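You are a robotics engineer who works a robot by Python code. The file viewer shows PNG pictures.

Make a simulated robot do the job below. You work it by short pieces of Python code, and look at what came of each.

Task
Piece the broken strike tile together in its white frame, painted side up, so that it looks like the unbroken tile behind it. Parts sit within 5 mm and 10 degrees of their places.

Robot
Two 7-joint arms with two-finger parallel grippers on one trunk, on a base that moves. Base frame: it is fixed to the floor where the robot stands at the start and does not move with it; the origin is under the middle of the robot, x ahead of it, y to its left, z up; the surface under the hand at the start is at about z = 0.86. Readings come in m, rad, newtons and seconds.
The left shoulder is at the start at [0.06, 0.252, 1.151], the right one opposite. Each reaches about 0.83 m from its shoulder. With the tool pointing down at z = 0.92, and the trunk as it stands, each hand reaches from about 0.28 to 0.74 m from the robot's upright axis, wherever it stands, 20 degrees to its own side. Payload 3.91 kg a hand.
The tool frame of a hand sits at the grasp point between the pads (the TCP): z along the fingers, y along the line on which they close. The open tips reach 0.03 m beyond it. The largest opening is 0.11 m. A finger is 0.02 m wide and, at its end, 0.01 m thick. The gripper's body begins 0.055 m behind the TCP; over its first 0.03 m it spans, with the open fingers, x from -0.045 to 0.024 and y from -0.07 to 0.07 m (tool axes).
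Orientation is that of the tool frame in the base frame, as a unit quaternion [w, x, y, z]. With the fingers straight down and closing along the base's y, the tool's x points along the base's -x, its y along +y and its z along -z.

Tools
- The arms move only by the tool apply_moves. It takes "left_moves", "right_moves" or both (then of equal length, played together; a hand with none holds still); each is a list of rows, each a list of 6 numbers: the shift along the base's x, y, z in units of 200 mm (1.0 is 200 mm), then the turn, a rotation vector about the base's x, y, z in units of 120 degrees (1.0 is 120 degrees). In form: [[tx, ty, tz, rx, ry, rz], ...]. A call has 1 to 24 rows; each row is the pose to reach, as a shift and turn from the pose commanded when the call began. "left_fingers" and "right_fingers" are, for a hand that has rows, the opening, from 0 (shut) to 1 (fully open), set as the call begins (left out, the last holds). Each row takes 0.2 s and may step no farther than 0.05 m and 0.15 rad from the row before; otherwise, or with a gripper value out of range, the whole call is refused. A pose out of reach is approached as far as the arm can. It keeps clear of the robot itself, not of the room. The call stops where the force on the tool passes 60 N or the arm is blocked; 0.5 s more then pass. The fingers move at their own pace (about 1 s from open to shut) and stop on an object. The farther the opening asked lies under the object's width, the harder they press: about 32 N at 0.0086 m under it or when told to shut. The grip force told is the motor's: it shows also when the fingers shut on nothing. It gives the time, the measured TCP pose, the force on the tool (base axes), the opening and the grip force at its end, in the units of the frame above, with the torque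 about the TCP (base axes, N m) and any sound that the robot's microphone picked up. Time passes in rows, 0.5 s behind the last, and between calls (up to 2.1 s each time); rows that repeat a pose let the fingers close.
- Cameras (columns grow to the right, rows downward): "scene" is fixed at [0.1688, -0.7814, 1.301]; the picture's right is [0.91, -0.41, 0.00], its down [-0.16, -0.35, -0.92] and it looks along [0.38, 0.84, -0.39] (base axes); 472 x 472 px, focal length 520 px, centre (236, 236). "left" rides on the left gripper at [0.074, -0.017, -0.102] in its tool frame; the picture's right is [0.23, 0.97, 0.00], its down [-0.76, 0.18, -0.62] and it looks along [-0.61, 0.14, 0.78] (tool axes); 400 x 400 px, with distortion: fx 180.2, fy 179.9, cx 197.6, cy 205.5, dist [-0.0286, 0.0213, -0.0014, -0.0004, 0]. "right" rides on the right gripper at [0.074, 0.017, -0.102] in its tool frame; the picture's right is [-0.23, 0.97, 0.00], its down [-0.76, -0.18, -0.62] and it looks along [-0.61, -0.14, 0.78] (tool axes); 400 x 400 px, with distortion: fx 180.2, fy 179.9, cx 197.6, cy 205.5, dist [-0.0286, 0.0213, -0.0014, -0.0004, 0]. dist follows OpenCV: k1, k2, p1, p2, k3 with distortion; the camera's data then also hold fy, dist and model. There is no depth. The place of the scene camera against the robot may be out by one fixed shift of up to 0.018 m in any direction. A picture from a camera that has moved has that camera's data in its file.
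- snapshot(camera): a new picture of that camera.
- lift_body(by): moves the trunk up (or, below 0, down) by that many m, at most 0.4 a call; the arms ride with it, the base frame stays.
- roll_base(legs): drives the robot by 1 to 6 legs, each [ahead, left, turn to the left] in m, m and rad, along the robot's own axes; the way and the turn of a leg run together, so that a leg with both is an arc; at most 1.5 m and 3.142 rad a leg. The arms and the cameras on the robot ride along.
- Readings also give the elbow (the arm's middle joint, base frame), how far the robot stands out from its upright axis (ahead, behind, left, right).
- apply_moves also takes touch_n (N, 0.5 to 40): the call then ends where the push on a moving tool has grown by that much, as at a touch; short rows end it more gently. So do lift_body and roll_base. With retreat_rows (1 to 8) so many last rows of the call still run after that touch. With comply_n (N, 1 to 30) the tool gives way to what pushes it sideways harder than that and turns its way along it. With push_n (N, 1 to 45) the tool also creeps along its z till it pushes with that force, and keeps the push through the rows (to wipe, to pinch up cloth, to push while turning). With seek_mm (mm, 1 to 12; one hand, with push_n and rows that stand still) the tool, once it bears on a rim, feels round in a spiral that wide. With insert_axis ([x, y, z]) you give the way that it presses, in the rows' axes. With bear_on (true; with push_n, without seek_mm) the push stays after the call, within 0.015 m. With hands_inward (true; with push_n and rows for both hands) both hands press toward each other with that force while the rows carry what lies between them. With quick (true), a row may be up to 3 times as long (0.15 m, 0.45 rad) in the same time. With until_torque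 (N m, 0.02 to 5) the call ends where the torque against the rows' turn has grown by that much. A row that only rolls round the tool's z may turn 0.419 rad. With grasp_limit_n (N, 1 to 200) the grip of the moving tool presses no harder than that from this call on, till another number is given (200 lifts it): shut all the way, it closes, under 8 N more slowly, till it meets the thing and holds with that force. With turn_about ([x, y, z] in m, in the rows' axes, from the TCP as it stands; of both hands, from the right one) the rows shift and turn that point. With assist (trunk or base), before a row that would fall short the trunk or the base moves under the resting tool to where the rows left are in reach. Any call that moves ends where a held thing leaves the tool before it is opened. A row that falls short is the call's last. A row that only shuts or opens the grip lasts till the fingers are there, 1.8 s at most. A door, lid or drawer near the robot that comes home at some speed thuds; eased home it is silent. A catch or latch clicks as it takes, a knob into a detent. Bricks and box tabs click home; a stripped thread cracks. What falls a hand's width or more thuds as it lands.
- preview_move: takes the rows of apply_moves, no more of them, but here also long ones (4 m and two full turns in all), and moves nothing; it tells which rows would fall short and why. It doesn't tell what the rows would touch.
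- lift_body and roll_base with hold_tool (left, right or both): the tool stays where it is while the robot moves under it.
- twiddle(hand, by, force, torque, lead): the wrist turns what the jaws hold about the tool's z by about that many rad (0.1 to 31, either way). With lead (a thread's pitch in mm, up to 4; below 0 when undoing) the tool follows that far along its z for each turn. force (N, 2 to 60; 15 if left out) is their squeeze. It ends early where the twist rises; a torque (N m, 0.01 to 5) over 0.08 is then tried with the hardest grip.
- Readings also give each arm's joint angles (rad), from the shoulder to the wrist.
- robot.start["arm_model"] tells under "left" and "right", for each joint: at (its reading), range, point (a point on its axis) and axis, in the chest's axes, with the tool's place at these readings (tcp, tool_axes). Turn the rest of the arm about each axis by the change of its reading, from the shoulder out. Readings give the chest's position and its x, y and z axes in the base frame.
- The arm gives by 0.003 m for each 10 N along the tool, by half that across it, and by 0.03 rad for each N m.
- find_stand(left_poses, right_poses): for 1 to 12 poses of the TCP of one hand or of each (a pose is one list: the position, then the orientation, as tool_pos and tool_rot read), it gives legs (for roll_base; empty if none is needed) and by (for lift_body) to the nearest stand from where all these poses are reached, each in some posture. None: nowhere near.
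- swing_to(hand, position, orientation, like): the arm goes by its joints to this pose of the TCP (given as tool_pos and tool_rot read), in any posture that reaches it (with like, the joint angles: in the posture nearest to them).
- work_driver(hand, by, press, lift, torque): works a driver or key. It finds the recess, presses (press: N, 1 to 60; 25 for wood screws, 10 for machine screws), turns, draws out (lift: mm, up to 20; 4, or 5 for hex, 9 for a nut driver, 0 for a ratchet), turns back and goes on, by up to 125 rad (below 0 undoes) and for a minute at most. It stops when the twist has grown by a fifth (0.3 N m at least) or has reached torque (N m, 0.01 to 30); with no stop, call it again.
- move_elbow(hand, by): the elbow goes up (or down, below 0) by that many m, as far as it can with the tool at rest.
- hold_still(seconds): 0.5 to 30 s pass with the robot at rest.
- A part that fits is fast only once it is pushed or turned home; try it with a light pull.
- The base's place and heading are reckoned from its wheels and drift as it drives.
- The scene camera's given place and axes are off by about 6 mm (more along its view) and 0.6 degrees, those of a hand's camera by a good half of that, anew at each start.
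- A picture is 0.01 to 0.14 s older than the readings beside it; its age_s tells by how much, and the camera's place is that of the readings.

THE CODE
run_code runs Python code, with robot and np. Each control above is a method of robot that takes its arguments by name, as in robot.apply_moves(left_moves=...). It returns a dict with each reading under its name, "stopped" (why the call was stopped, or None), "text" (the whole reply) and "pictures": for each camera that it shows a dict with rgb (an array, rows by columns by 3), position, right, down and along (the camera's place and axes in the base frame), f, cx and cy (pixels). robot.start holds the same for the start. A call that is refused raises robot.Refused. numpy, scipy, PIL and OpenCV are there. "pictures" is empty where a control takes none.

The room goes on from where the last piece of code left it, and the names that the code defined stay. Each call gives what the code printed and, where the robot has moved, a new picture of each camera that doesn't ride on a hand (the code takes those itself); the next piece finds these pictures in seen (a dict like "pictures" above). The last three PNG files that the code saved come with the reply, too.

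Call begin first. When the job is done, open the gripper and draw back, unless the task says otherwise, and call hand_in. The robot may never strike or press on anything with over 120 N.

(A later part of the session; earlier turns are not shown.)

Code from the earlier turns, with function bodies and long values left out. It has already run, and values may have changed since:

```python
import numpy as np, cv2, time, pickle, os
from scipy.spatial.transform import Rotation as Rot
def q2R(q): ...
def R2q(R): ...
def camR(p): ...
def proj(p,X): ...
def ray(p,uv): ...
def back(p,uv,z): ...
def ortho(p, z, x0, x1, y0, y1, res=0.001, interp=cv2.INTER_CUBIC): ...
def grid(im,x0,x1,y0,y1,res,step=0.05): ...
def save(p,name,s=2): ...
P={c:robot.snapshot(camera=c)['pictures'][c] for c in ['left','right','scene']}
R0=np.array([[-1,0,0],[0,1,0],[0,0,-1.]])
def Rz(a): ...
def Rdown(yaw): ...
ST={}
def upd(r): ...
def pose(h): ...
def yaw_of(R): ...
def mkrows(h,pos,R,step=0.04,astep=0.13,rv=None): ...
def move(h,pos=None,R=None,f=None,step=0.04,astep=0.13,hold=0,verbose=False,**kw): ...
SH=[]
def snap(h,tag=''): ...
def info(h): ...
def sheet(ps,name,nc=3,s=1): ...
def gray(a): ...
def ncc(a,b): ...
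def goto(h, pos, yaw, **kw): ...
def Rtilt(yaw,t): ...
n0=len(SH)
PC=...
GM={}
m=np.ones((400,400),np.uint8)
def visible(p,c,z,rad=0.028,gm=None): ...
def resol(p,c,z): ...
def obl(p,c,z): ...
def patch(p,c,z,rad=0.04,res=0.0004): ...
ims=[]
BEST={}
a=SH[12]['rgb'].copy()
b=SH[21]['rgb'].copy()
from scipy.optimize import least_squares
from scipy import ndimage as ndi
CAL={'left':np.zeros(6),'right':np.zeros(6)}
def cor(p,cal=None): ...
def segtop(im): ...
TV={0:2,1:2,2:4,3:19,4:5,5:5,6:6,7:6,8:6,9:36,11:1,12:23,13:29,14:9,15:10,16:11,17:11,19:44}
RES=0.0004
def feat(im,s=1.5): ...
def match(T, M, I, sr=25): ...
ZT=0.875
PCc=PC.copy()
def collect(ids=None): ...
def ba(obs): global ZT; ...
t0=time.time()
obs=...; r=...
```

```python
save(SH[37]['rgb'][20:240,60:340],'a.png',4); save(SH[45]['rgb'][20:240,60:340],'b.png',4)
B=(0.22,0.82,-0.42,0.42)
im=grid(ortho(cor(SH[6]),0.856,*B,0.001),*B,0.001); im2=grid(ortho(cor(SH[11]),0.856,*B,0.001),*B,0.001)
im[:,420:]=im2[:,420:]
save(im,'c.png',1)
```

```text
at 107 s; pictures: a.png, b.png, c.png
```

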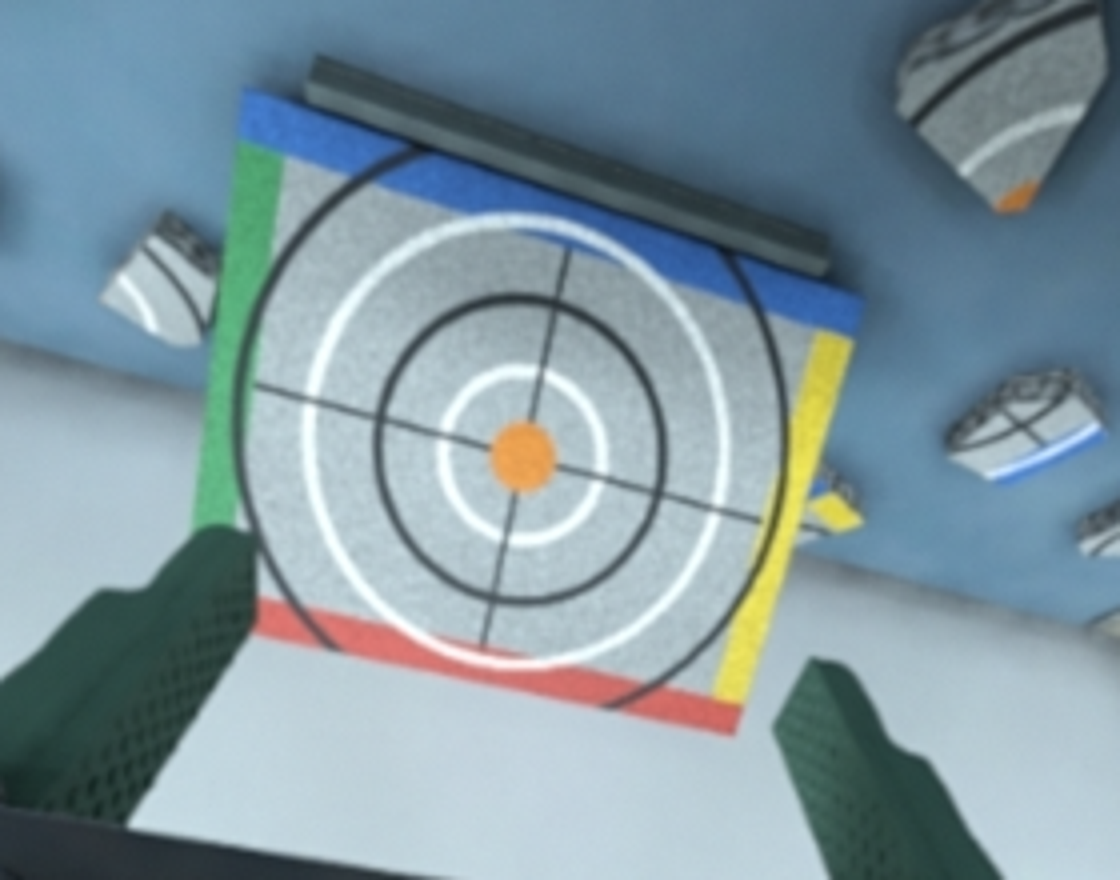

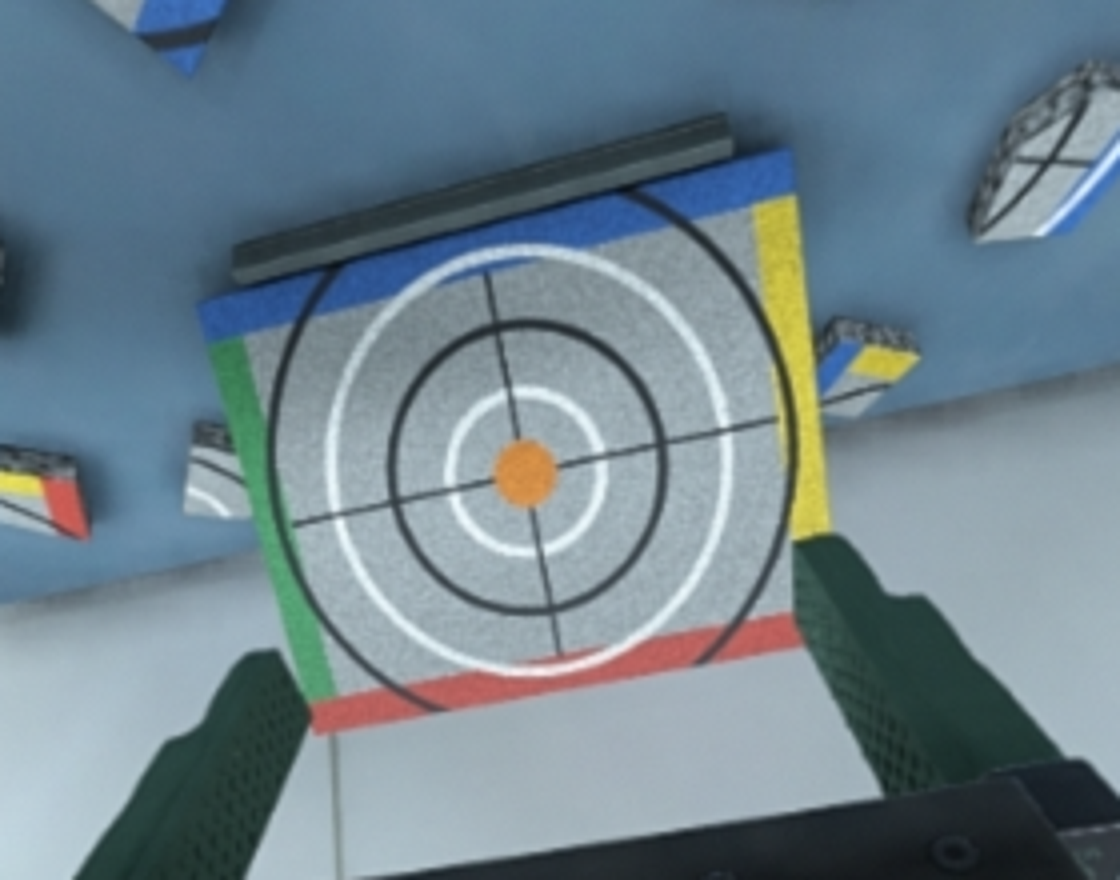

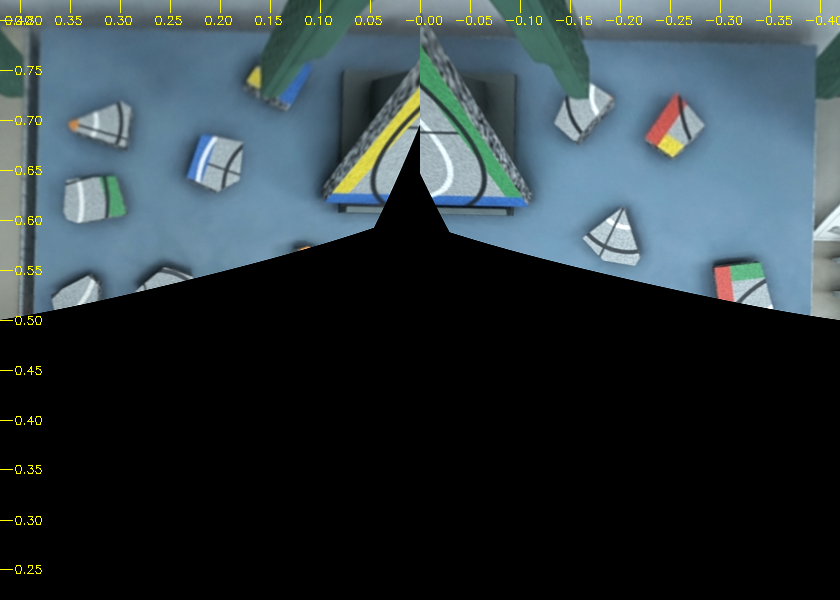

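```python
# tracked command pose
CMD={h:list(pose(h)) for h in ['left','right']}
def mkrows(h,pos,R,step=0.04,astep=0.13):
    p0,Rc=CMD[h]
    d=np.zeros(3) if pos is None else np.array(pos,float)-p0
    rv=np.zeros(3) if R is None else Rot.from_matrix(R@Rc.T).as_rotvec()
    n=max(1,int(np.ceil(max(np.linalg.norm(d)/step,np.linalg.norm(rv)/astep))))
    return [list(map(float,np.r_[d*(i/n)/0.2,rv*(i/n)/np.radians(120)])) for i in range(1,n+1)]
def sync(h): CMD[h]=list(pose(h))
LOG=[]
def move(h,pos=None,R=None,f=None,step=0.04,astep=0.13,hold=0,verbose=False,**kw):
    for it in range(8):
        rows=mkrows(h,pos,R,step,astep)
        last=len(rows)+hold<=24
        rows=(rows+[rows[-1]]*hold) if last else rows[:min(len(rows)-1,22)]
        a={h+'_moves':rows}
        if f is not None: a[h+'_fingers']=float(f)
        r=upd(robot.apply_moves(**a,**kw))
        d=np.array(rows[-1]); CMD[h]=[CMD[h][0]+d[:3]*0.2,Rot.from_rotvec(d[3:]*np.radians(120)).as_matrix()@CMD[h][1]]
        if verbose: print(r['text'])
        else:
            for l in r['text'].split('\n'):
                if any(w in l.lower() for w in ['sound','short','heard','thud','click']): print('  !!',l)
        pm,Rm=pose(h); e=pm-CMD[h][0]; er=Rot.from_matrix(Rm@CMD[h][1].T).as_rotvec()
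        LOG.append((h,ST['t'],e,er,r['stopped']))
        if r['stopped']: print('  STOPPED',r['stopped']); sync(h); break
        if np.linalg.norm(e)>0.005 or np.linalg.norm(er)>0.03: print('  OFF',h,(e*1000).round(1),np.degrees(er).round(1)); sync(h)
        if last: break
    return r
_snap=snap
def snap(h,tag=''):
    p=_snap(h,tag)
    if h!='scene': p['cp'],p['cR']=CMD[h][0].copy(),CMD[h][1].copy()
    return p
def lookpos(h,c,yaw,z=0.932,off=0.022):
    v=Rz(yaw)@np.array([0.074,0.017 if h=='left' else -0.017,0]); v*=1-off/0.076
    return np.array([c[0]+v[0],c[1]+v[1],z])
n0=len(SH)
h='left'
goto(h,[0.40,0.24,0.98],0)
for k,yw in [(0,0),(1,0),(2,0),(3,0),(5,0),(4,0),(6,0),(6,45),(5,45),(4,45),(3,45),(2,45),(1,45),(0,45)]:
    goto(h,lookpos(h,PCc[k],yw),yw,hold=2); snap(h,'close%d'%k)
goto(h,[0.45,0.27,1.02],0)
sheet([patch(cor(p),PCc[int(p['tag'][5:])],ZT) for p in SH[n0:]],'a.png',7)
print(np.array([np.r_[l[2]*1000,np.degrees(l[3])] for l in LOG]).round(2))
```

```text
[[ 1.   -1.   -1.4  -0.   -0.11 -0.11]
 [-0.43 -0.08 -2.1   0.   -0.11 -0.11]
 [ 2.31  1.11 -1.   -0.11  0.   -0.23]
 [ 0.36  0.27 -1.7   0.    0.   -0.11]
 [ 3.33 -0.8  -1.7  -0.11  0.   -0.11]
 [-0.69 -0.23 -0.4  -0.11  0.   -0.23]
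 [ 0.3   0.27 -1.3   0.    0.   -0.11]
 [ 0.62  0.3  -0.2  -0.11  0.11 -0.23]
 [ 1.66  0.36 -1.3   0.3  -0.12  0.18]
 [ 1.65 -0.97 -2.8   0.41 -0.08  0.03]
 [ 1.44  0.13 -0.6   0.36  0.03 -0.08]
 [ 2.87  0.56 -0.6   0.26 -0.02 -0.08]
 [ 0.8  -0.27 -0.6   0.36  0.03 -0.08]
 [ 1.05 -0.33 -1.7   0.26 -0.02 -0.08]
 [ 2.31  0.48 -1.4   0.15 -0.06  0.03]
 [ 0.3   0.1  -1.1  -0.11  0.11  0.  ]]
at 126 s; pictures: scene, a.png
```

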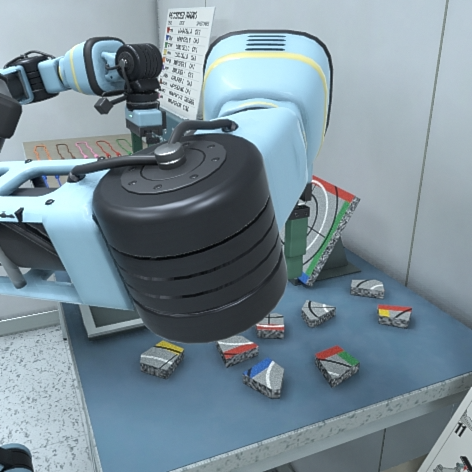

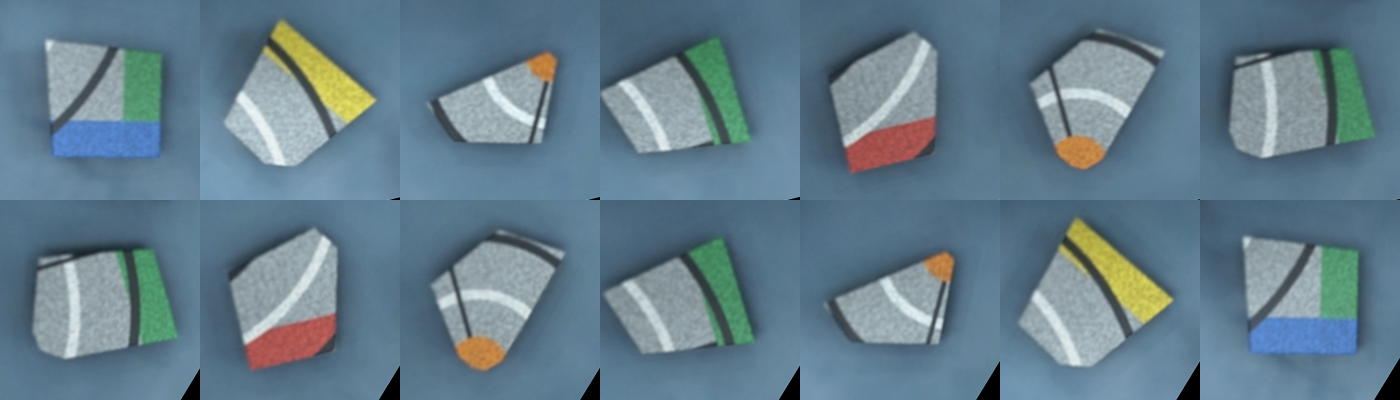

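```python
n0=len(SH)
h='left'
goto(h,[0.5,0.25,0.98],90)
for k,yw,z in [(9,90,0.94),(8,90,0.95),(7,90,0.95),(7,70,0.96),(8,110,0.95),(9,120,0.94)]:
    goto(h,lookpos(h,PCc[k],yw,z=z),yw,hold=2); snap(h,'close%d'%k); info(h)
goto(h,[0.45,0.27,1.02],0)
h='right'
goto(h,[0.40,-0.24,0.98],0)
for k,yw in [(11,0),(12,0),(13,0),(15,0),(14,0),(16,0),(19,0),(19,-60),(14,-45),(16,-45),(15,-45),(13,-45),(12,-45),(11,-45)]:
    goto(h,lookpos(h,PCc[k],-0+yw,z=0.94 if k in (16,19) else 0.932),yw,hold=2); snap(h,'close%d'%k)
goto(h,[0.5,-0.3,0.98],-90)
goto(h,lookpos(h,PCc[17],-90,z=0.95),-90,hold=2); snap(h,'close17'); info(h)
goto(h,[0.67,-0.29,0.96],-70,hold=2); snap(h,'close17'); info(h)
goto(h,[0.66,-0.25,1.0],-40,hold=2); snap(h,'close18'); info(h)
goto(h,[0.45,-0.27,1.02],0)
sheet([patch(cor(p),PCc[int(p['tag'][5:])],ZT) for p in SH[n0:]],'a.png',6)
sheet(SH[-3:],'b.png',3); print(n0,len(SH))
```

```text
left [0.5403 0.1585 0.9378] yaw 89.84 tilt 0.11 w 0.1099 F [-0.2, 0.6, 0.2] q [2.056, 0.581, -1.602, 1.623, -1.56, 1.548, -0.531] elb [0.3571, 0.4102, 1.1352] chest [0.0465, -0.0008, 1.142] t 130.2
left [0.6396 0.2604 0.9499] yaw 89.84 tilt 0.26 w 0.1099 F [-0.3, 0.2, 1.2] q [2.059, 0.546, -1.581, 1.11, -1.555, 1.578, -1.011] elb [0.3657, 0.3994, 1.1371] chest [0.0465, -0.0013, 1.142] t 131.6
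left [0.6741 0.3582 0.9506] yaw 89.84 tilt 0.11 w 0.1099 F [0.3, -0.1, 0.8] q [2.056, 0.52, -1.573, 0.726, -1.566, 1.583, -1.368] elb [0.3694, 0.3957, 1.1356] chest [0.0461, -0.0003, 1.1423] t 132.7
left [0.6939 0.3608 0.9586] yaw 70.21 tilt 0.16 w 0.1099 F [0.3, -0.5, -0.5] q [2.068, 0.36, -1.571, 0.394, -1.571, 1.597, -1.881] elb [0.3863, 0.3411, 1.1402] chest [0.0461, 0.0001, 1.1423] t 133.9
left [0.621  0.2528 0.9486] yaw 110.11 tilt 0.16 w 0.1099 F [-0.2, 0.2, -0.4] q [2.063, 0.59, -1.597, 1.232, -1.55, 1.562, -0.579] elb [0.3552, 0.4153, 1.1408] chest [0.0452, 0.0006, 1.1436] t 135.6
left [0.5132 0.1448 0.9394] yaw 119.84 tilt 0.16 w 0.1099 F [0.1, 0.0, -0.7] q [2.044, 0.588, -1.592, 1.731, -1.576, 1.553, 0.094] elb [0.3572, 0.4111, 1.1356] chest [0.0453, 0.0008, 1.1436] t 137.0
right [ 0.6732 -0.3026  0.9499] yaw -90.16 tilt 0.58 w 0.1102 F [0.2, 0.3, -0.7] q [2.004, 0.464, -1.501, 0.798, -1.621, 1.602, -1.236] elb [0.3737, -0.3755, 1.1294] chest [0.0446, -0.0002, 1.1493] t 164.0
right [ 0.667  -0.2891  0.9589] yaw -70.05 tilt 0.49 w 0.1102 F [-0.1, -0.6, -0.5] q [2.019, 0.466, -1.501, 0.848, -1.62, 1.62, -1.539] elb [0.3735, -0.3742, 1.1404] chest [0.0449, 0.0001, 1.1492] t 165.1
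right [ 0.6576 -0.2488  0.9997] yaw -39.99 tilt 0.65 w 0.1102 F [0.3, 0.4, 0.0] q [2.079, 0.436, -1.487, 0.929, -1.599, 1.689, -1.95] elb [0.3763, -0.3644, 1.1588] chest [0.045, 0.0001, 1.1492] t 166.6
60 83
at 168 s; pictures: scene, a.png, b.png
```

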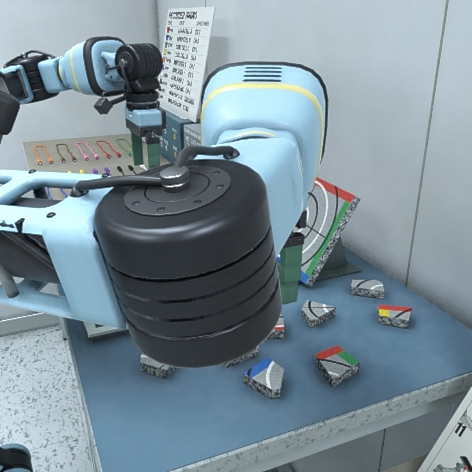

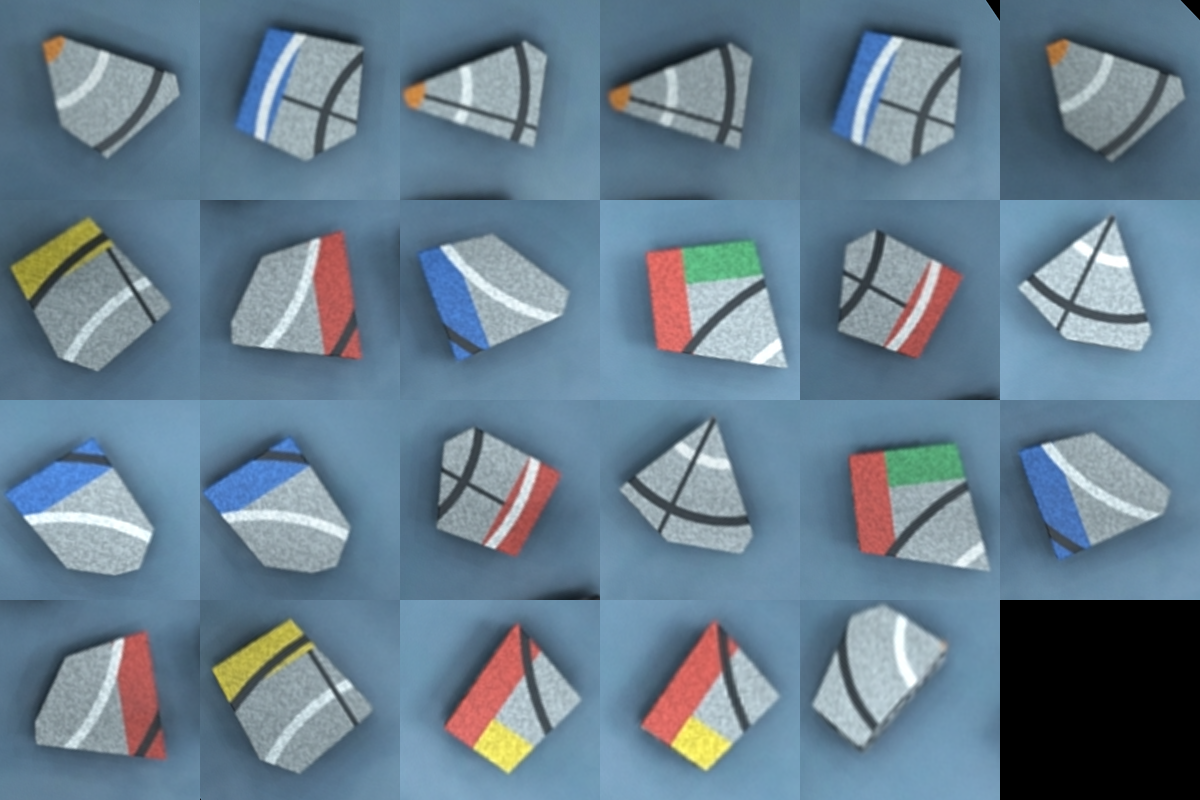

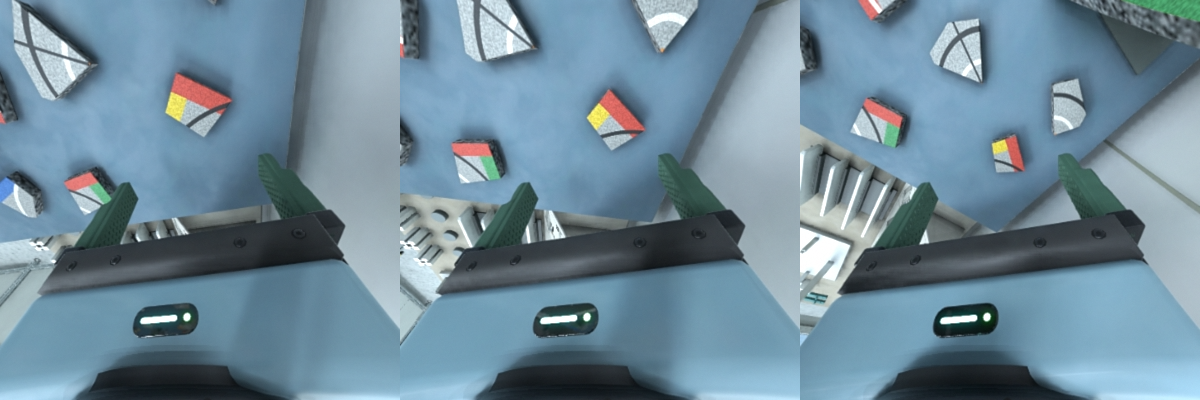

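```python
pickle.dump(SH,open('SH.pkl','wb'))
B=(0.23,0.47,-0.15,0.15)
sheet([grid(ortho(cor(SH[i]),0.866,*B,0.0005),*B,0.0005) for i in (31,35,39,43)],'a.png',2)
# reference rectification through homography on undistorted rays
def und(p,uv):
    d=ray(p,uv)@camR(p); return d[...,:2]/d[...,2:]
def crop2uv(xy): return (np.array(xy,float)+0.5)/4-0.5+[60,20]
W0,H0=0.216,0.162
src=np.array([[W0/2,-H0/2],[-W0/2,-H0/2],[-W0/2,H0/2],[0,0]])
p=SH[37]; uv=crop2uv([(243,88),(865,295),(736,737),(524,457)])
ok,rv,tv=cv2.solvePnP(np.c_[src,np.zeros(4)],und(p,uv).reshape(-1,1,2),np.eye(3),None,flags=cv2.SOLVEPNP_SQPNP)
q=cor(p); Rr=camR(q)@cv2.Rodrigues(rv)[0]; tr=q['position']+camR(q)@tv.ravel(); print(Rr.round(3),tr.round(4))
print(proj(q,np.c_[src,np.zeros(4)]@Rr.T+tr)-uv)
def rect(q,Rr,tr,res=0.0004,W=0.24,H=0.19):
    u=(np.arange(int(W/res))+0.5)*res-W/2; v=H/2-(np.arange(int(H/res))+0.5)*res
    U,V=np.meshgrid(u,v); uv=proj(q,np.stack([U,V,U*0],-1)@Rr.T+tr).astype(np.float32)
    return cv2.remap(q['rgb'],uv[...,0],uv[...,1],cv2.INTER_CUBIC)
sheet([rect(q,Rr,tr),rect(cor(SH[45]),Rr,tr)],'b.png',2)
```

```text
[[-0.006  0.493 -0.87 ]
 [-1.    -0.019 -0.004]
 [-0.018  0.87   0.493]] [ 0.6478 -0.0084  0.9497]
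[[-0.72546269  0.43245922]
 [ 0.92755758  1.3149189 ]
 [ 0.40554913 -0.75380279]
 [-0.75387208 -0.83307072]]
at 168 s; pictures: a.png, b.png
```

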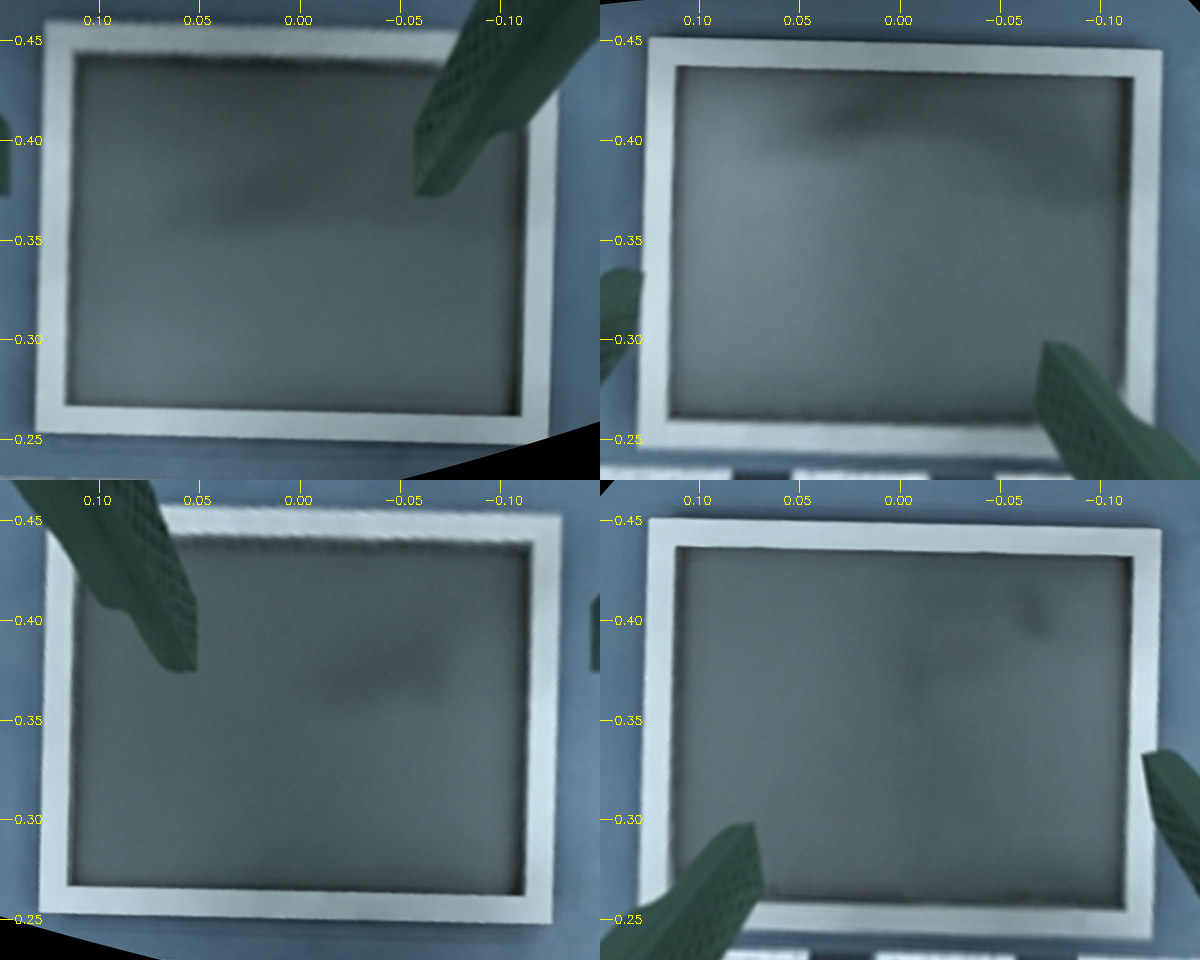

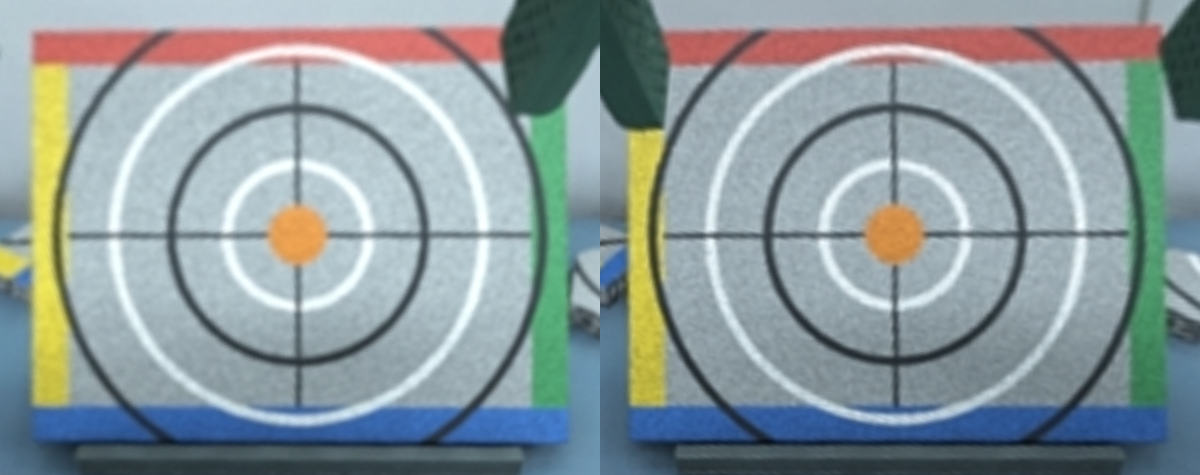

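```python
from scipy.special import erf
def S(d,s): return 0.5*(1+erf(d/(s*1.41421356)))
# pattern params in mm: W,H,band,r1,r2,r3,r4,ww,wb,wc,rd
PP=np.array([216,166,14.5,29,51.5,74,96.5,4.2,3.6,1.8,11.5])
def pattern(u,v,pp,s):
    W,H,b,r1,r2,r3,r4,ww,wb,wc,rd=pp[:11]
    r=np.hypot(u,v); w=np.zeros(u.shape+(8,)); w[...,0]=1
    def put(k,a):
        w[:]=w*(1-a[...,None]); w[...,k]+=a
    def bar(d,wd): return S(wd/2-d,s)-S(-wd/2-d,s)
    put(2,bar(u,wc)); put(2,bar(v,wc))
    put(6,S(-u-(W/2-b),s)); put(4,S(u-(W/2-b),s)); put(3,S(v-(H/2-b),s)); put(5,S(-v-(H/2-b),s))
    put(1,bar(r-r1,ww)+bar(r-r3,ww)); put(2,bar(r-r2,wb)+bar(r-r4,wb)); put(7,S(rd-r,s))
    return w
COL=np.array([[160,168,172],[235,240,242],[45,48,55],[200,80,75],[75,160,105],[60,110,200],[215,200,75],[235,150,65.]])
def fitref(p,Rr,tr,pp):
    q=cor(p); vv,uu=np.mgrid[:400,:400]; uv=np.stack([uu,vv],-1).reshape(-1,2).astype(float)
    D=ray(q,uv)
    def tc(Rr,tr,D):
        t=((tr-q['position'])@Rr[:,2])/(D@Rr[:,2]); return ((q['position']+D*t[:,None]-tr)@Rr)[:,:2]*1000
    X=tc(Rr,tr,D); m=(abs(X[:,0])<104)&(abs(X[:,1])<78)&(GM[p['cam']].ravel()>0)
    D=D[m]; I=p['rgb'].reshape(-1,3)[m].astype(float)
    def un(x):
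        p2=pp.copy(); p2[1]=x[6]; p2[3:11]=x[7:15]; return Rr@Rot.from_rotvec(x[:3]*0.01).as_matrix(),tr+x[3:6]*0.001,p2,x[15]
    def res(x):
        R,t,p2,s=un(x); X=tc(R,t,D); w=pattern(X[:,0],X[:,1],p2,s); a,b=X[:,0]/100,X[:,1]/100
        w=w*(1+x[16]*a+x[17]*b+x[18]*a*a+x[19]*b*b+x[20]*a*b)[:,None]
        c=np.linalg.lstsq(w,I,rcond=None)[0]; return (w@c-I).ravel()
    s=least_squares(res,np.r_[np.zeros(6),pp[1],pp[3:11],1.2,np.zeros(5)],max_nfev=25)
    R,t,p2,sg=un(s.x); print(np.sqrt((s.fun**2).mean()).round(2),p2.round(2),sg.round(2),t.round(4),R[:,1].round(3)); return R,t,p2
t0=time.time()
ra=fitref(SH[37],Rr,tr,PP); rb=fitref(SH[45],Rr,tr,PP); print(time.time()-t0)
sheet([rect(cor(SH[37]),*ra[:2]),rect(cor(SH[45]),*rb[:2])],'b.png',2)
for p,r in [(SH[37],ra),(SH[45],rb)]:
    im=rect(cor(p),*r[:2],res=0.0002).astype(float)
    # outer edges
    col=im[:,250:280].mean(1); g=np.linalg.norm(np.gradient(col,axis=0),axis=1); 
    print('top',95-(g[:90].argmax()+0.5)*0.2,'bottom',95-(g[-90:].argmax()+len(g)-90+0.5)*0.2)
    row=im[700:760].mean(0); g=np.linalg.norm(np.gradient(row,axis=0),axis=1)
    print('left',(g[:90].argmax()+0.5)*0.2-120,'right',(g[-90:].argmax()+len(g)-90+0.5)*0.2-120)
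```

```text
7.63 [216.   167.46  14.5   28.44  51.    74.43  97.9    3.89   3.06   1.61
  11.68] 1.17 [ 0.6497 -0.0074  0.9494] [ 0.495 -0.013  0.869]
8.0 [216.   167.23  14.5   28.42  50.99  74.41  97.89   3.82   3.42   1.76
  11.79] 0.91 [ 0.6498 -0.0064  0.9496] [ 0.495 -0.01   0.869]
3.7694475650787354
top 83.1 bottom -82.9
left -107.9 right 107.10000000000002
top 83.3 bottom -82.9
left -107.7 right 107.10000000000002
at 168 s; pictures: b.png
```

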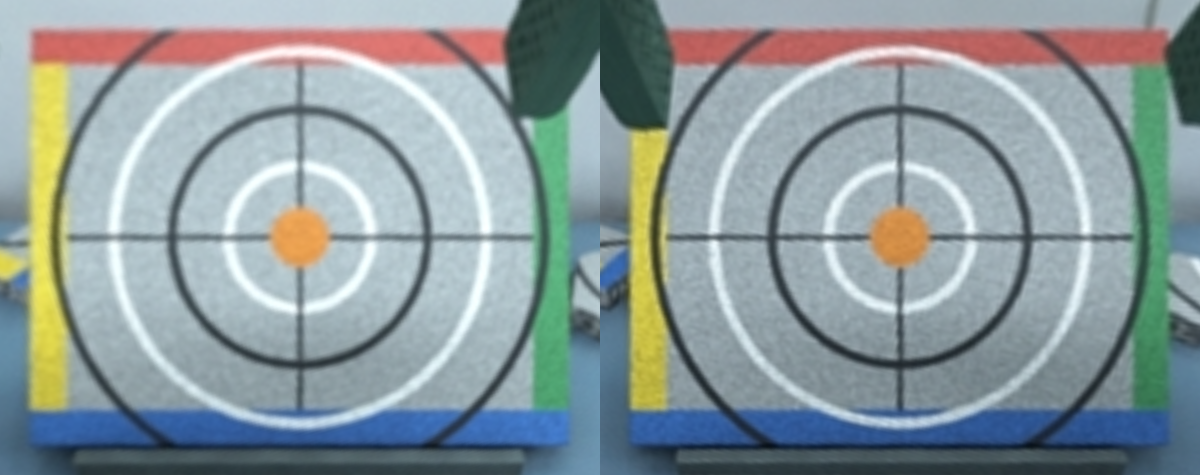

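```python
def samp(p,X,img=None):
    uv=proj(p,X).astype(np.float32); sh=uv.shape[:-1]; uv=uv.reshape(-1,uv.shape[-2],2)
    img=p['rgb'].astype(np.float32) if img is None else img
    return cv2.remap(img,uv[...,0],uv[...,1],cv2.INTER_CUBIC).reshape(sh+img.shape[2:])
def okpts(p,X,gm=None):
    uv=proj(p,X); ok=(uv.min(-1)>2)&(uv.max(-1)<397)&(((X-p['position'])@p['along'])>0.02)
    gm=GM[p['cam']] if gm is None else gm
    uvc=np.clip(uv,0,399).astype(int); return ok&(gm[uvc[...,1],uvc[...,0]]>0)
# frame params: cx,cy,ang(deg),Wo,Ho,Wi,Hi,z ; tile u = -y, v = +x
FR=np.array([0.3505,0.0,-1.35,0.254,0.202,0.226,0.174,0.872])
def fr_axes(F): 
    a=np.radians(F[2]); return np.array([np.sin(a),-np.cos(a),0]),np.array([np.cos(a),np.sin(a),0])
def fr_edges(F):
    U,V=fr_axes(F); C=np.array([F[0],F[1],F[7]]); E=[]
    for (W,H,sg) in [(F[3],F[4],1),(F[5],F[6],-1)]:
        for n,t,a,b in [(U,V,W,H),(-U,V,W,H),(V,U,H,W),(-V,U,H,W)]:
            E.append((C+n*a/2,n*sg,t,b/2))   # normal points from white to dark
    return E
def fr_obs(p,F,rng=0.005,gm=None,which=range(8)):
    q=cor(p); g=gray(p['rgb']); out=[]; ds=np.arange(-rng,rng+1e-9,0.0002)
    for e,(c,n,t,L) in enumerate(fr_edges(F)):
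        if e not in which: continue
        for s in np.arange(-L+0.012,L-0.011,0.01):
            X=c+t*(s+np.linspace(-0.004,0.004,9))[:,None,None]+n*ds[None,:,None]
            if not okpts(q,X,gm).all() or resol(q,X[4,25 if len(ds)>26 else 0],F[7])>1.7: continue
            pr=samp(q,X,g).mean(0); d=-ndi.gaussian_filter1d(pr,2.5,order=1,mode='nearest'); i=d.argmax()
            if i<3 or i>len(ds)-4 or pr[:i].max()-pr[i:].min()<35: continue
            o=0.5*(d[i-1]-d[i+1])/(d[i-1]-2*d[i]+d[i+1])
            out.append((e,proj(q,c+t*s+n*(ds[i]+o*0.0002))))
    return out
def fr_fit(ids,F):
    ob={i:fr_obs(SH[i],F) for i in ids}; ids=[i for i in ids if len(ob[i])>5]
    def res(x):
        F2=x[:8]; E=fr_edges(F2); r=[]
        for j,i in enumerate(ids):
            d=x[8+6*j:14+6*j]; q=dict(cor(SH[i])); q['position']=q['position']+d[:3]*0.001
            q['right'],q['down'],q['along']=(Rot.from_rotvec(np.radians(d[3:])).as_matrix()@camR(q)).T
            X=back(q,np.array([o[1] for o in ob[i]]),F2[7])
            r.append(np.array([(X[k]-E[o[0]][0])@E[o[0]][1] for k,o in enumerate(ob[i])])*1000/0.4)
            r.append(d/np.array([0.7,0.7,0.7,0.1,0.1,0.1]))
        return np.concatenate(r)
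    s=least_squares(res,np.r_[F,np.zeros(6*len(ids))],loss='soft_l1',x_scale='jac')
    print(s.x[:8].round(4),np.sqrt((s.fun**2).mean()),len(s.fun))
    return s.x[:8],dict(zip(ids,s.x[8:].reshape(-1,6)))
for it in range(2): FR,dd=fr_fit([30,31,32,33,34,35,38,39,40,41,42,43],FR)
for i in dd: print(i,dd[i].round(2))
```

```text
[ 3.4940e-01  2.0000e-04 -1.3425e+00  2.4820e-01  1.9750e-01  2.2140e-01
  1.7080e-01  8.7420e-01] 0.34039833359888405 1002
[ 3.4940e-01  2.0000e-04 -1.3417e+00  2.4820e-01  1.9750e-01  2.2140e-01
  1.7080e-01  8.7420e-01] 0.34549499143979423 991
30 [ 0.83 -0.55 -0.14 -0.02 -0.03  0.  ]
31 [ 0.09 -0.99  0.42 -0.17  0.04  0.07]
32 [ 0.17 -0.43  0.05 -0.07 -0.02 -0.05]
33 [ 0.02  0.32 -0.2  -0.03  0.02  0.12]
34 [ 0.51  0.41  0.14  0.01 -0.02 -0.03]
35 [ 0.13 -0.59 -0.07 -0.03  0.    0.07]
38 [ 0.03 -0.09 -0.4  -0.03 -0.   -0.02]
39 [-0.09  0.34  0.02  0.04  0.02 -0.05]
40 [-0.46  0.12  0.86  0.01  0.05 -0.02]
41 [-0.18  0.51  0.08  0.02 -0.01 -0.02]
42 [-1.24 -0.19 -0.39 -0.02  0.04  0.03]
43 [-0.12  1.26 -0.1   0.07 -0.02 -0.06]
at 168 s; pictures: none, as the robot has not moved
```

```python
ps=P['scene']
save(ps['rgb'][235:390,55:235],'a.png',6)
save(SH[31]['rgb'][:240,20:400],'b.png',3)
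save(SH[42]['rgb'][:240,20:400],'c.png',3)
```

```text
at 168 s; pictures: a.png, b.png, c.png
```

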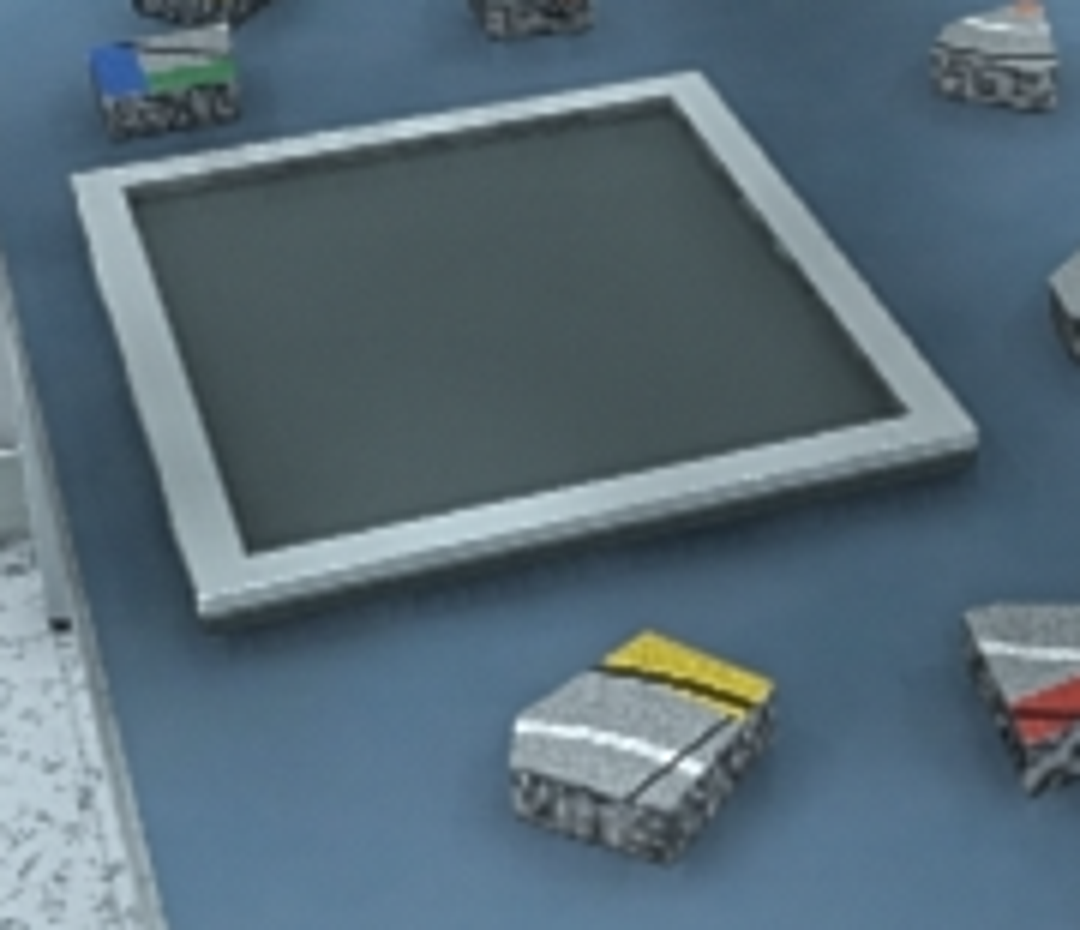

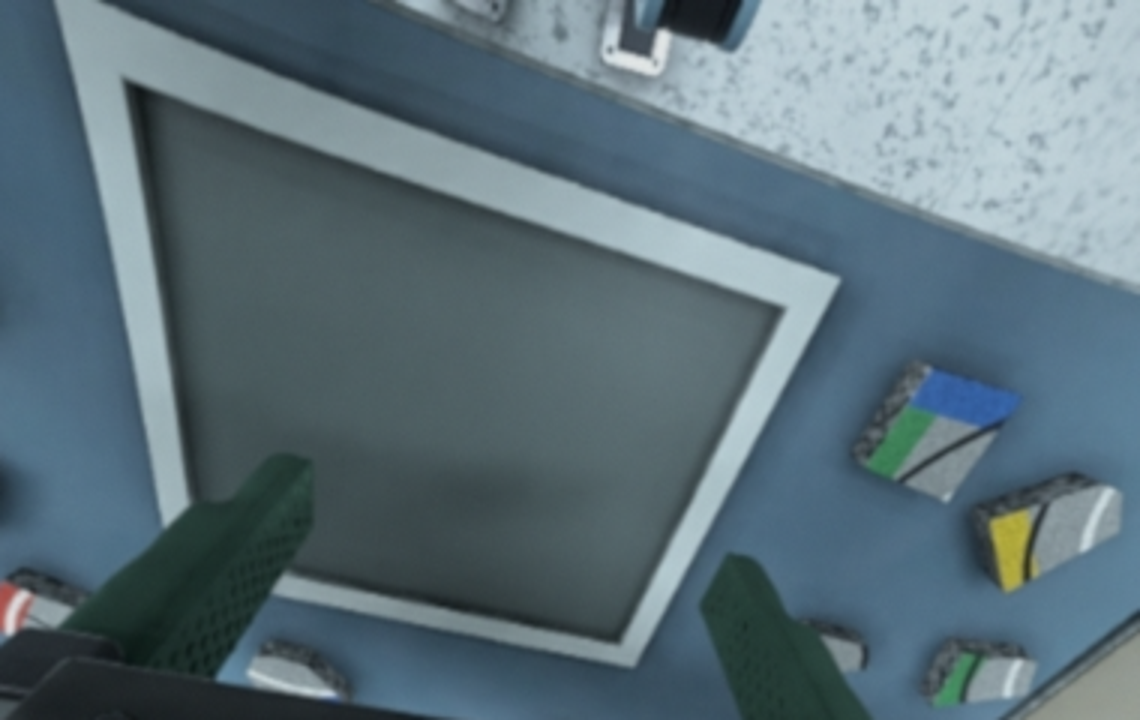

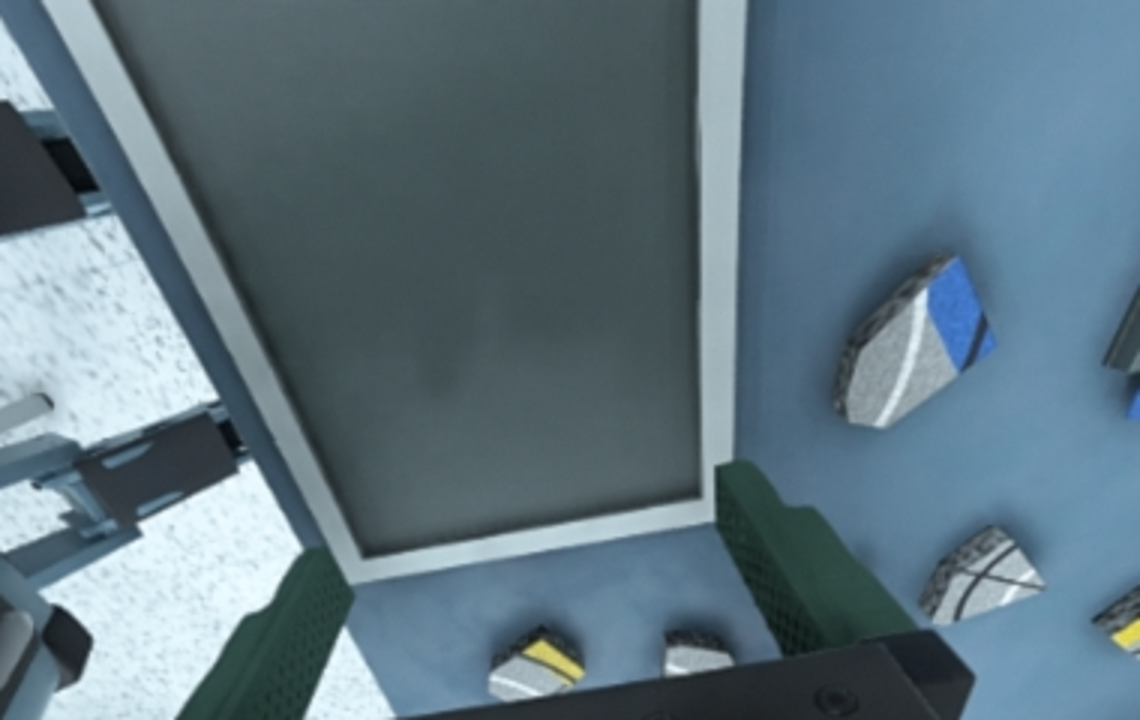

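```python
PP=np.array([215,166.3,14.0,28.43,51.0,74.42,97.9,3.85,3.3,1.7,11.7])
CL={}
for p in SH:
    if p['tag'].startswith('close'): CL.setdefault(int(p['tag'][5:]),[]).append(p['id'])
# refine centres
for k in CL:
    m=segtop(patch(cor(SH[CL[k][0]]),PCc[k],ZT,0.05)); r,c=ndi.center_of_mass(m)
    PCc[k]=PCc[k]+[-(r-124.5)*RES,-(c-124.5)*RES]
rs=0.8
u=(np.arange(330)-164.5)*rs; v=-(np.arange(270)-134.5)*rs; U,V=np.meshgrid(u,v)
pat=(pattern(U,V,PP,0.8)@COL).astype(np.float32); out=(abs(U)>108.5)|(abs(V)>84); pat[out]=[255,0,255]
CAND={}
for k in sorted(CL):
    im=patch(cor(SH[CL[k][0]]),PCc[k],ZT,0.04); m=cv2.erode(segtop(im),np.ones((7,7),np.uint8))
    im=cv2.resize(im,(100,100),interpolation=cv2.INTER_AREA).astype(np.float32); m=cv2.resize(m*255,(100,100),interpolation=cv2.INTER_AREA)
    L=[]
    for a in range(0,360,3):
        M=cv2.getRotationMatrix2D((49.5,49.5),a,1); T=cv2.warpAffine(im,M,(100,100)); mm=(cv2.warpAffine(m,M,(100,100))>127).astype(np.float32)
        ys,xs=np.nonzero(mm); y0,y1,x0,x1=ys.min(),ys.max()+1,xs.min(),xs.max()+1
        s=cv2.matchTemplate(pat,T[y0:y1,x0:x1],cv2.TM_CCOEFF_NORMED,mask=np.repeat(mm[y0:y1,x0:x1,None],3,2)); s[~np.isfinite(s)]=-1; s[s>1.001]=-1
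        r,c=np.unravel_index(s.argmax(),s.shape); L.append((s.max(),a,(c-x0+49.5-164.5)*rs,-(r-y0+49.5-134.5)*rs))
    L.sort(reverse=True); o=[]
    for l in L:
        if all(abs((l[1]-x[1]+180)%360-180)>25 for x in o): o.append(l)
    CAND[k]=o[:4]; print(k,PCc[k].round(4),[tuple(np.round(x,2).tolist()) for x in o[:4]])
```

```text
0 [0.2928 0.1996] [(0.95, 0.0, 85.6, -61.6), (0.45, 333.0, 81.6, -56.8), (0.44, 27.0, 84.8, -58.4), (0.42, 306.0, 80.0, -8.0)]
1 [0.3222 0.2824] [(0.93, 129.0, -86.4, 28.0), (0.76, 174.0, -80.8, -40.8), (0.72, 6.0, 72.0, 55.2), (0.72, 300.0, 80.8, -41.6)]
2 [0.4192 0.2234] [(0.9, 195.0, 14.4, 24.8), (0.9, 15.0, -14.4, -24.8), (0.9, 285.0, -24.8, 14.4), (0.9, 105.0, 24.8, -14.4)]
3 [0.4113 0.3282] [(0.97, 342.0, 85.6, 19.2), (0.9, 309.0, 81.6, -32.0), (0.76, 189.0, -68.0, -55.2), (0.74, 9.0, 70.4, 52.0)]
4 [0.5283 0.2561] [(0.94, 345.0, 12.8, 24.8), (0.94, 165.0, -12.8, -24.8), (0.94, 255.0, 24.8, -12.8), (0.94, 75.0, -24.8, 12.8)]
5 [0.5165 0.3357] [(0.98, 168.0, -42.4, 60.8), (0.64, 240.0, -70.4, -23.2), (0.64, 60.0, 70.4, 23.2), (0.64, 12.0, 64.0, -37.6)]
6 [0.6181 0.3217] [(0.96, 345.0, 82.4, -20.0), (0.84, 18.0, 78.4, 31.2), (0.73, 216.0, -66.4, -52.0), (0.72, 318.0, 67.2, -51.2)]
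7 [0.6887 0.3122] [(0.9, 108.0, -8.0, 35.2), (0.9, 18.0, 35.2, 8.0), (0.9, 288.0, 8.0, -35.2), (0.9, 198.0, -35.2, -8.0)]
8 [0.6534 0.2077] [(0.93, 108.0, -4.8, -62.4), (0.81, 135.0, 24.8, -57.6), (0.78, 81.0, -32.8, -53.6), (0.73, 18.0, -62.4, 4.8)]
9 [0.5529 0.1059] [(0.95, 186.0, -28.8, 19.2), (0.95, 276.0, -19.2, -28.8), (0.95, 96.0, 19.2, 28.8), (0.95, 6.0, 28.8, -19.2)]
11 [ 0.33   -0.2118] [(0.93, 57.0, -82.4, -16.8), (0.82, 24.0, -77.6, 32.0), (0.78, 237.0, 82.4, 16.8), (0.72, 264.0, 67.2, 50.4)]
12 [ 0.4263 -0.2313] [(0.98, 81.0, 43.2, 63.2), (0.67, 168.0, -60.8, 46.4), (0.66, 3.0, 71.2, -28.0), (0.66, 237.0, -64.8, -40.8)]
13 [ 0.4379 -0.3053] [(0.97, 69.0, 42.4, -61.6), (0.73, 147.0, 69.6, 27.2), (0.73, 273.0, -63.2, 40.0), (0.73, 330.0, -68.0, -31.2)]
14 [ 0.4976 -0.2015] [(0.96, 120.0, -2.4, 63.2), (0.82, 93.0, 25.6, 57.6), (0.79, 147.0, -32.0, 54.4), (0.75, 210.0, -63.2, -2.4)]
15 [ 0.5335 -0.3179] [(0.98, 264.0, 84.8, 59.2), (0.54, 291.0, 80.8, 55.2), (0.52, 237.0, 83.2, 59.2), (0.45, 195.0, 86.4, -56.8)]
16 [ 0.5798 -0.1983] [(0.92, 297.0, -41.6, -5.6), (0.92, 117.0, 41.6, 5.6), (0.92, 27.0, 5.6, -41.6), (0.92, 207.0, -5.6, 41.6)]
17 [ 0.6845 -0.2546] [(0.97, 306.0, -84.8, 66.4), (0.49, 270.0, -20.0, 56.8), (0.45, 333.0, -88.0, 62.4), (0.44, 6.0, -98.4, -43.2)]
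18 [ 0.7009 -0.1686] [(0.94, 225.0, 17.6, 35.2), (0.94, 135.0, 35.2, -17.6), (0.94, 315.0, -35.2, 17.6), (0.94, 45.0, -17.6, -35.2)]
19 [ 0.5179 -0.0682] [(0.98, 147.0, -48.0, -60.0), (0.75, 237.0, 60.0, -48.0), (0.75, 57.0, -60.0, 48.0), (0.75, 306.0, 66.4, 38.4)]
at 168 s; pictures: none, as the robot has not moved
```

```python
import itertools
def placed(k,c,rs=0.4,size=(640,520)):
    im=patch(cor(SH[CL[k][0]]),PCc[k],ZT,0.04); m=segtop(im)
    M=cv2.getRotationMatrix2D((99.5,99.5),c[1],0.4/rs); M[:,2]+=[size[0]/2-0.5+c[2]/rs-99.5,size[1]/2-0.5-c[3]/rs-99.5]
    return cv2.warpAffine(im,M,size),cv2.warpAffine(m,M,size,flags=cv2.INTER_NEAREST)
inner=[2,4,7,9,16,18]
base=sum(placed(k,CAND[k][0],1,(256,208))[1].astype(int) for k in CAND if k not in inner)
ms={k:[placed(k,c,1,(256,208))[1].astype(int) for c in CAND[k]] for k in inner}
R_=sorted((np.maximum(base+sum(ms[k][i] for k,i in zip(inner,cmb))-1,0).sum(),cmb) for cmb in itertools.product(range(4),repeat=6))
print(R_[:4])
SOL={k:CAND[k][0] for k in CAND}
for k,i in zip(inner,R_[0][1]): SOL[k]=CAND[k][i]
can=np.zeros((520,640,3),np.uint8); can[:]=(255,0,255)
for k in SOL:
    im,m=placed(k,SOL[k]); m=cv2.erode(m,np.ones((3,3),np.uint8)); can[m>0]=im[m>0]
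for k in SOL: cv2.putText(can,str(k),(int(320+SOL[k][2]/0.4)-8,int(260-SOL[k][3]/0.4)+5),0,0.6,(0,255,255),2)
save(can,'a.png',2)
```

```text
[(np.int64(2191), (1, 0, 3, 3, 1, 2)), (np.int64(2376), (1, 0, 3, 0, 1, 1)), (np.int64(2415), (1, 0, 1, 3, 0, 2)), (np.int64(2462), (0, 1, 3, 3, 1, 2))]
at 168 s; pictures: a.png
```

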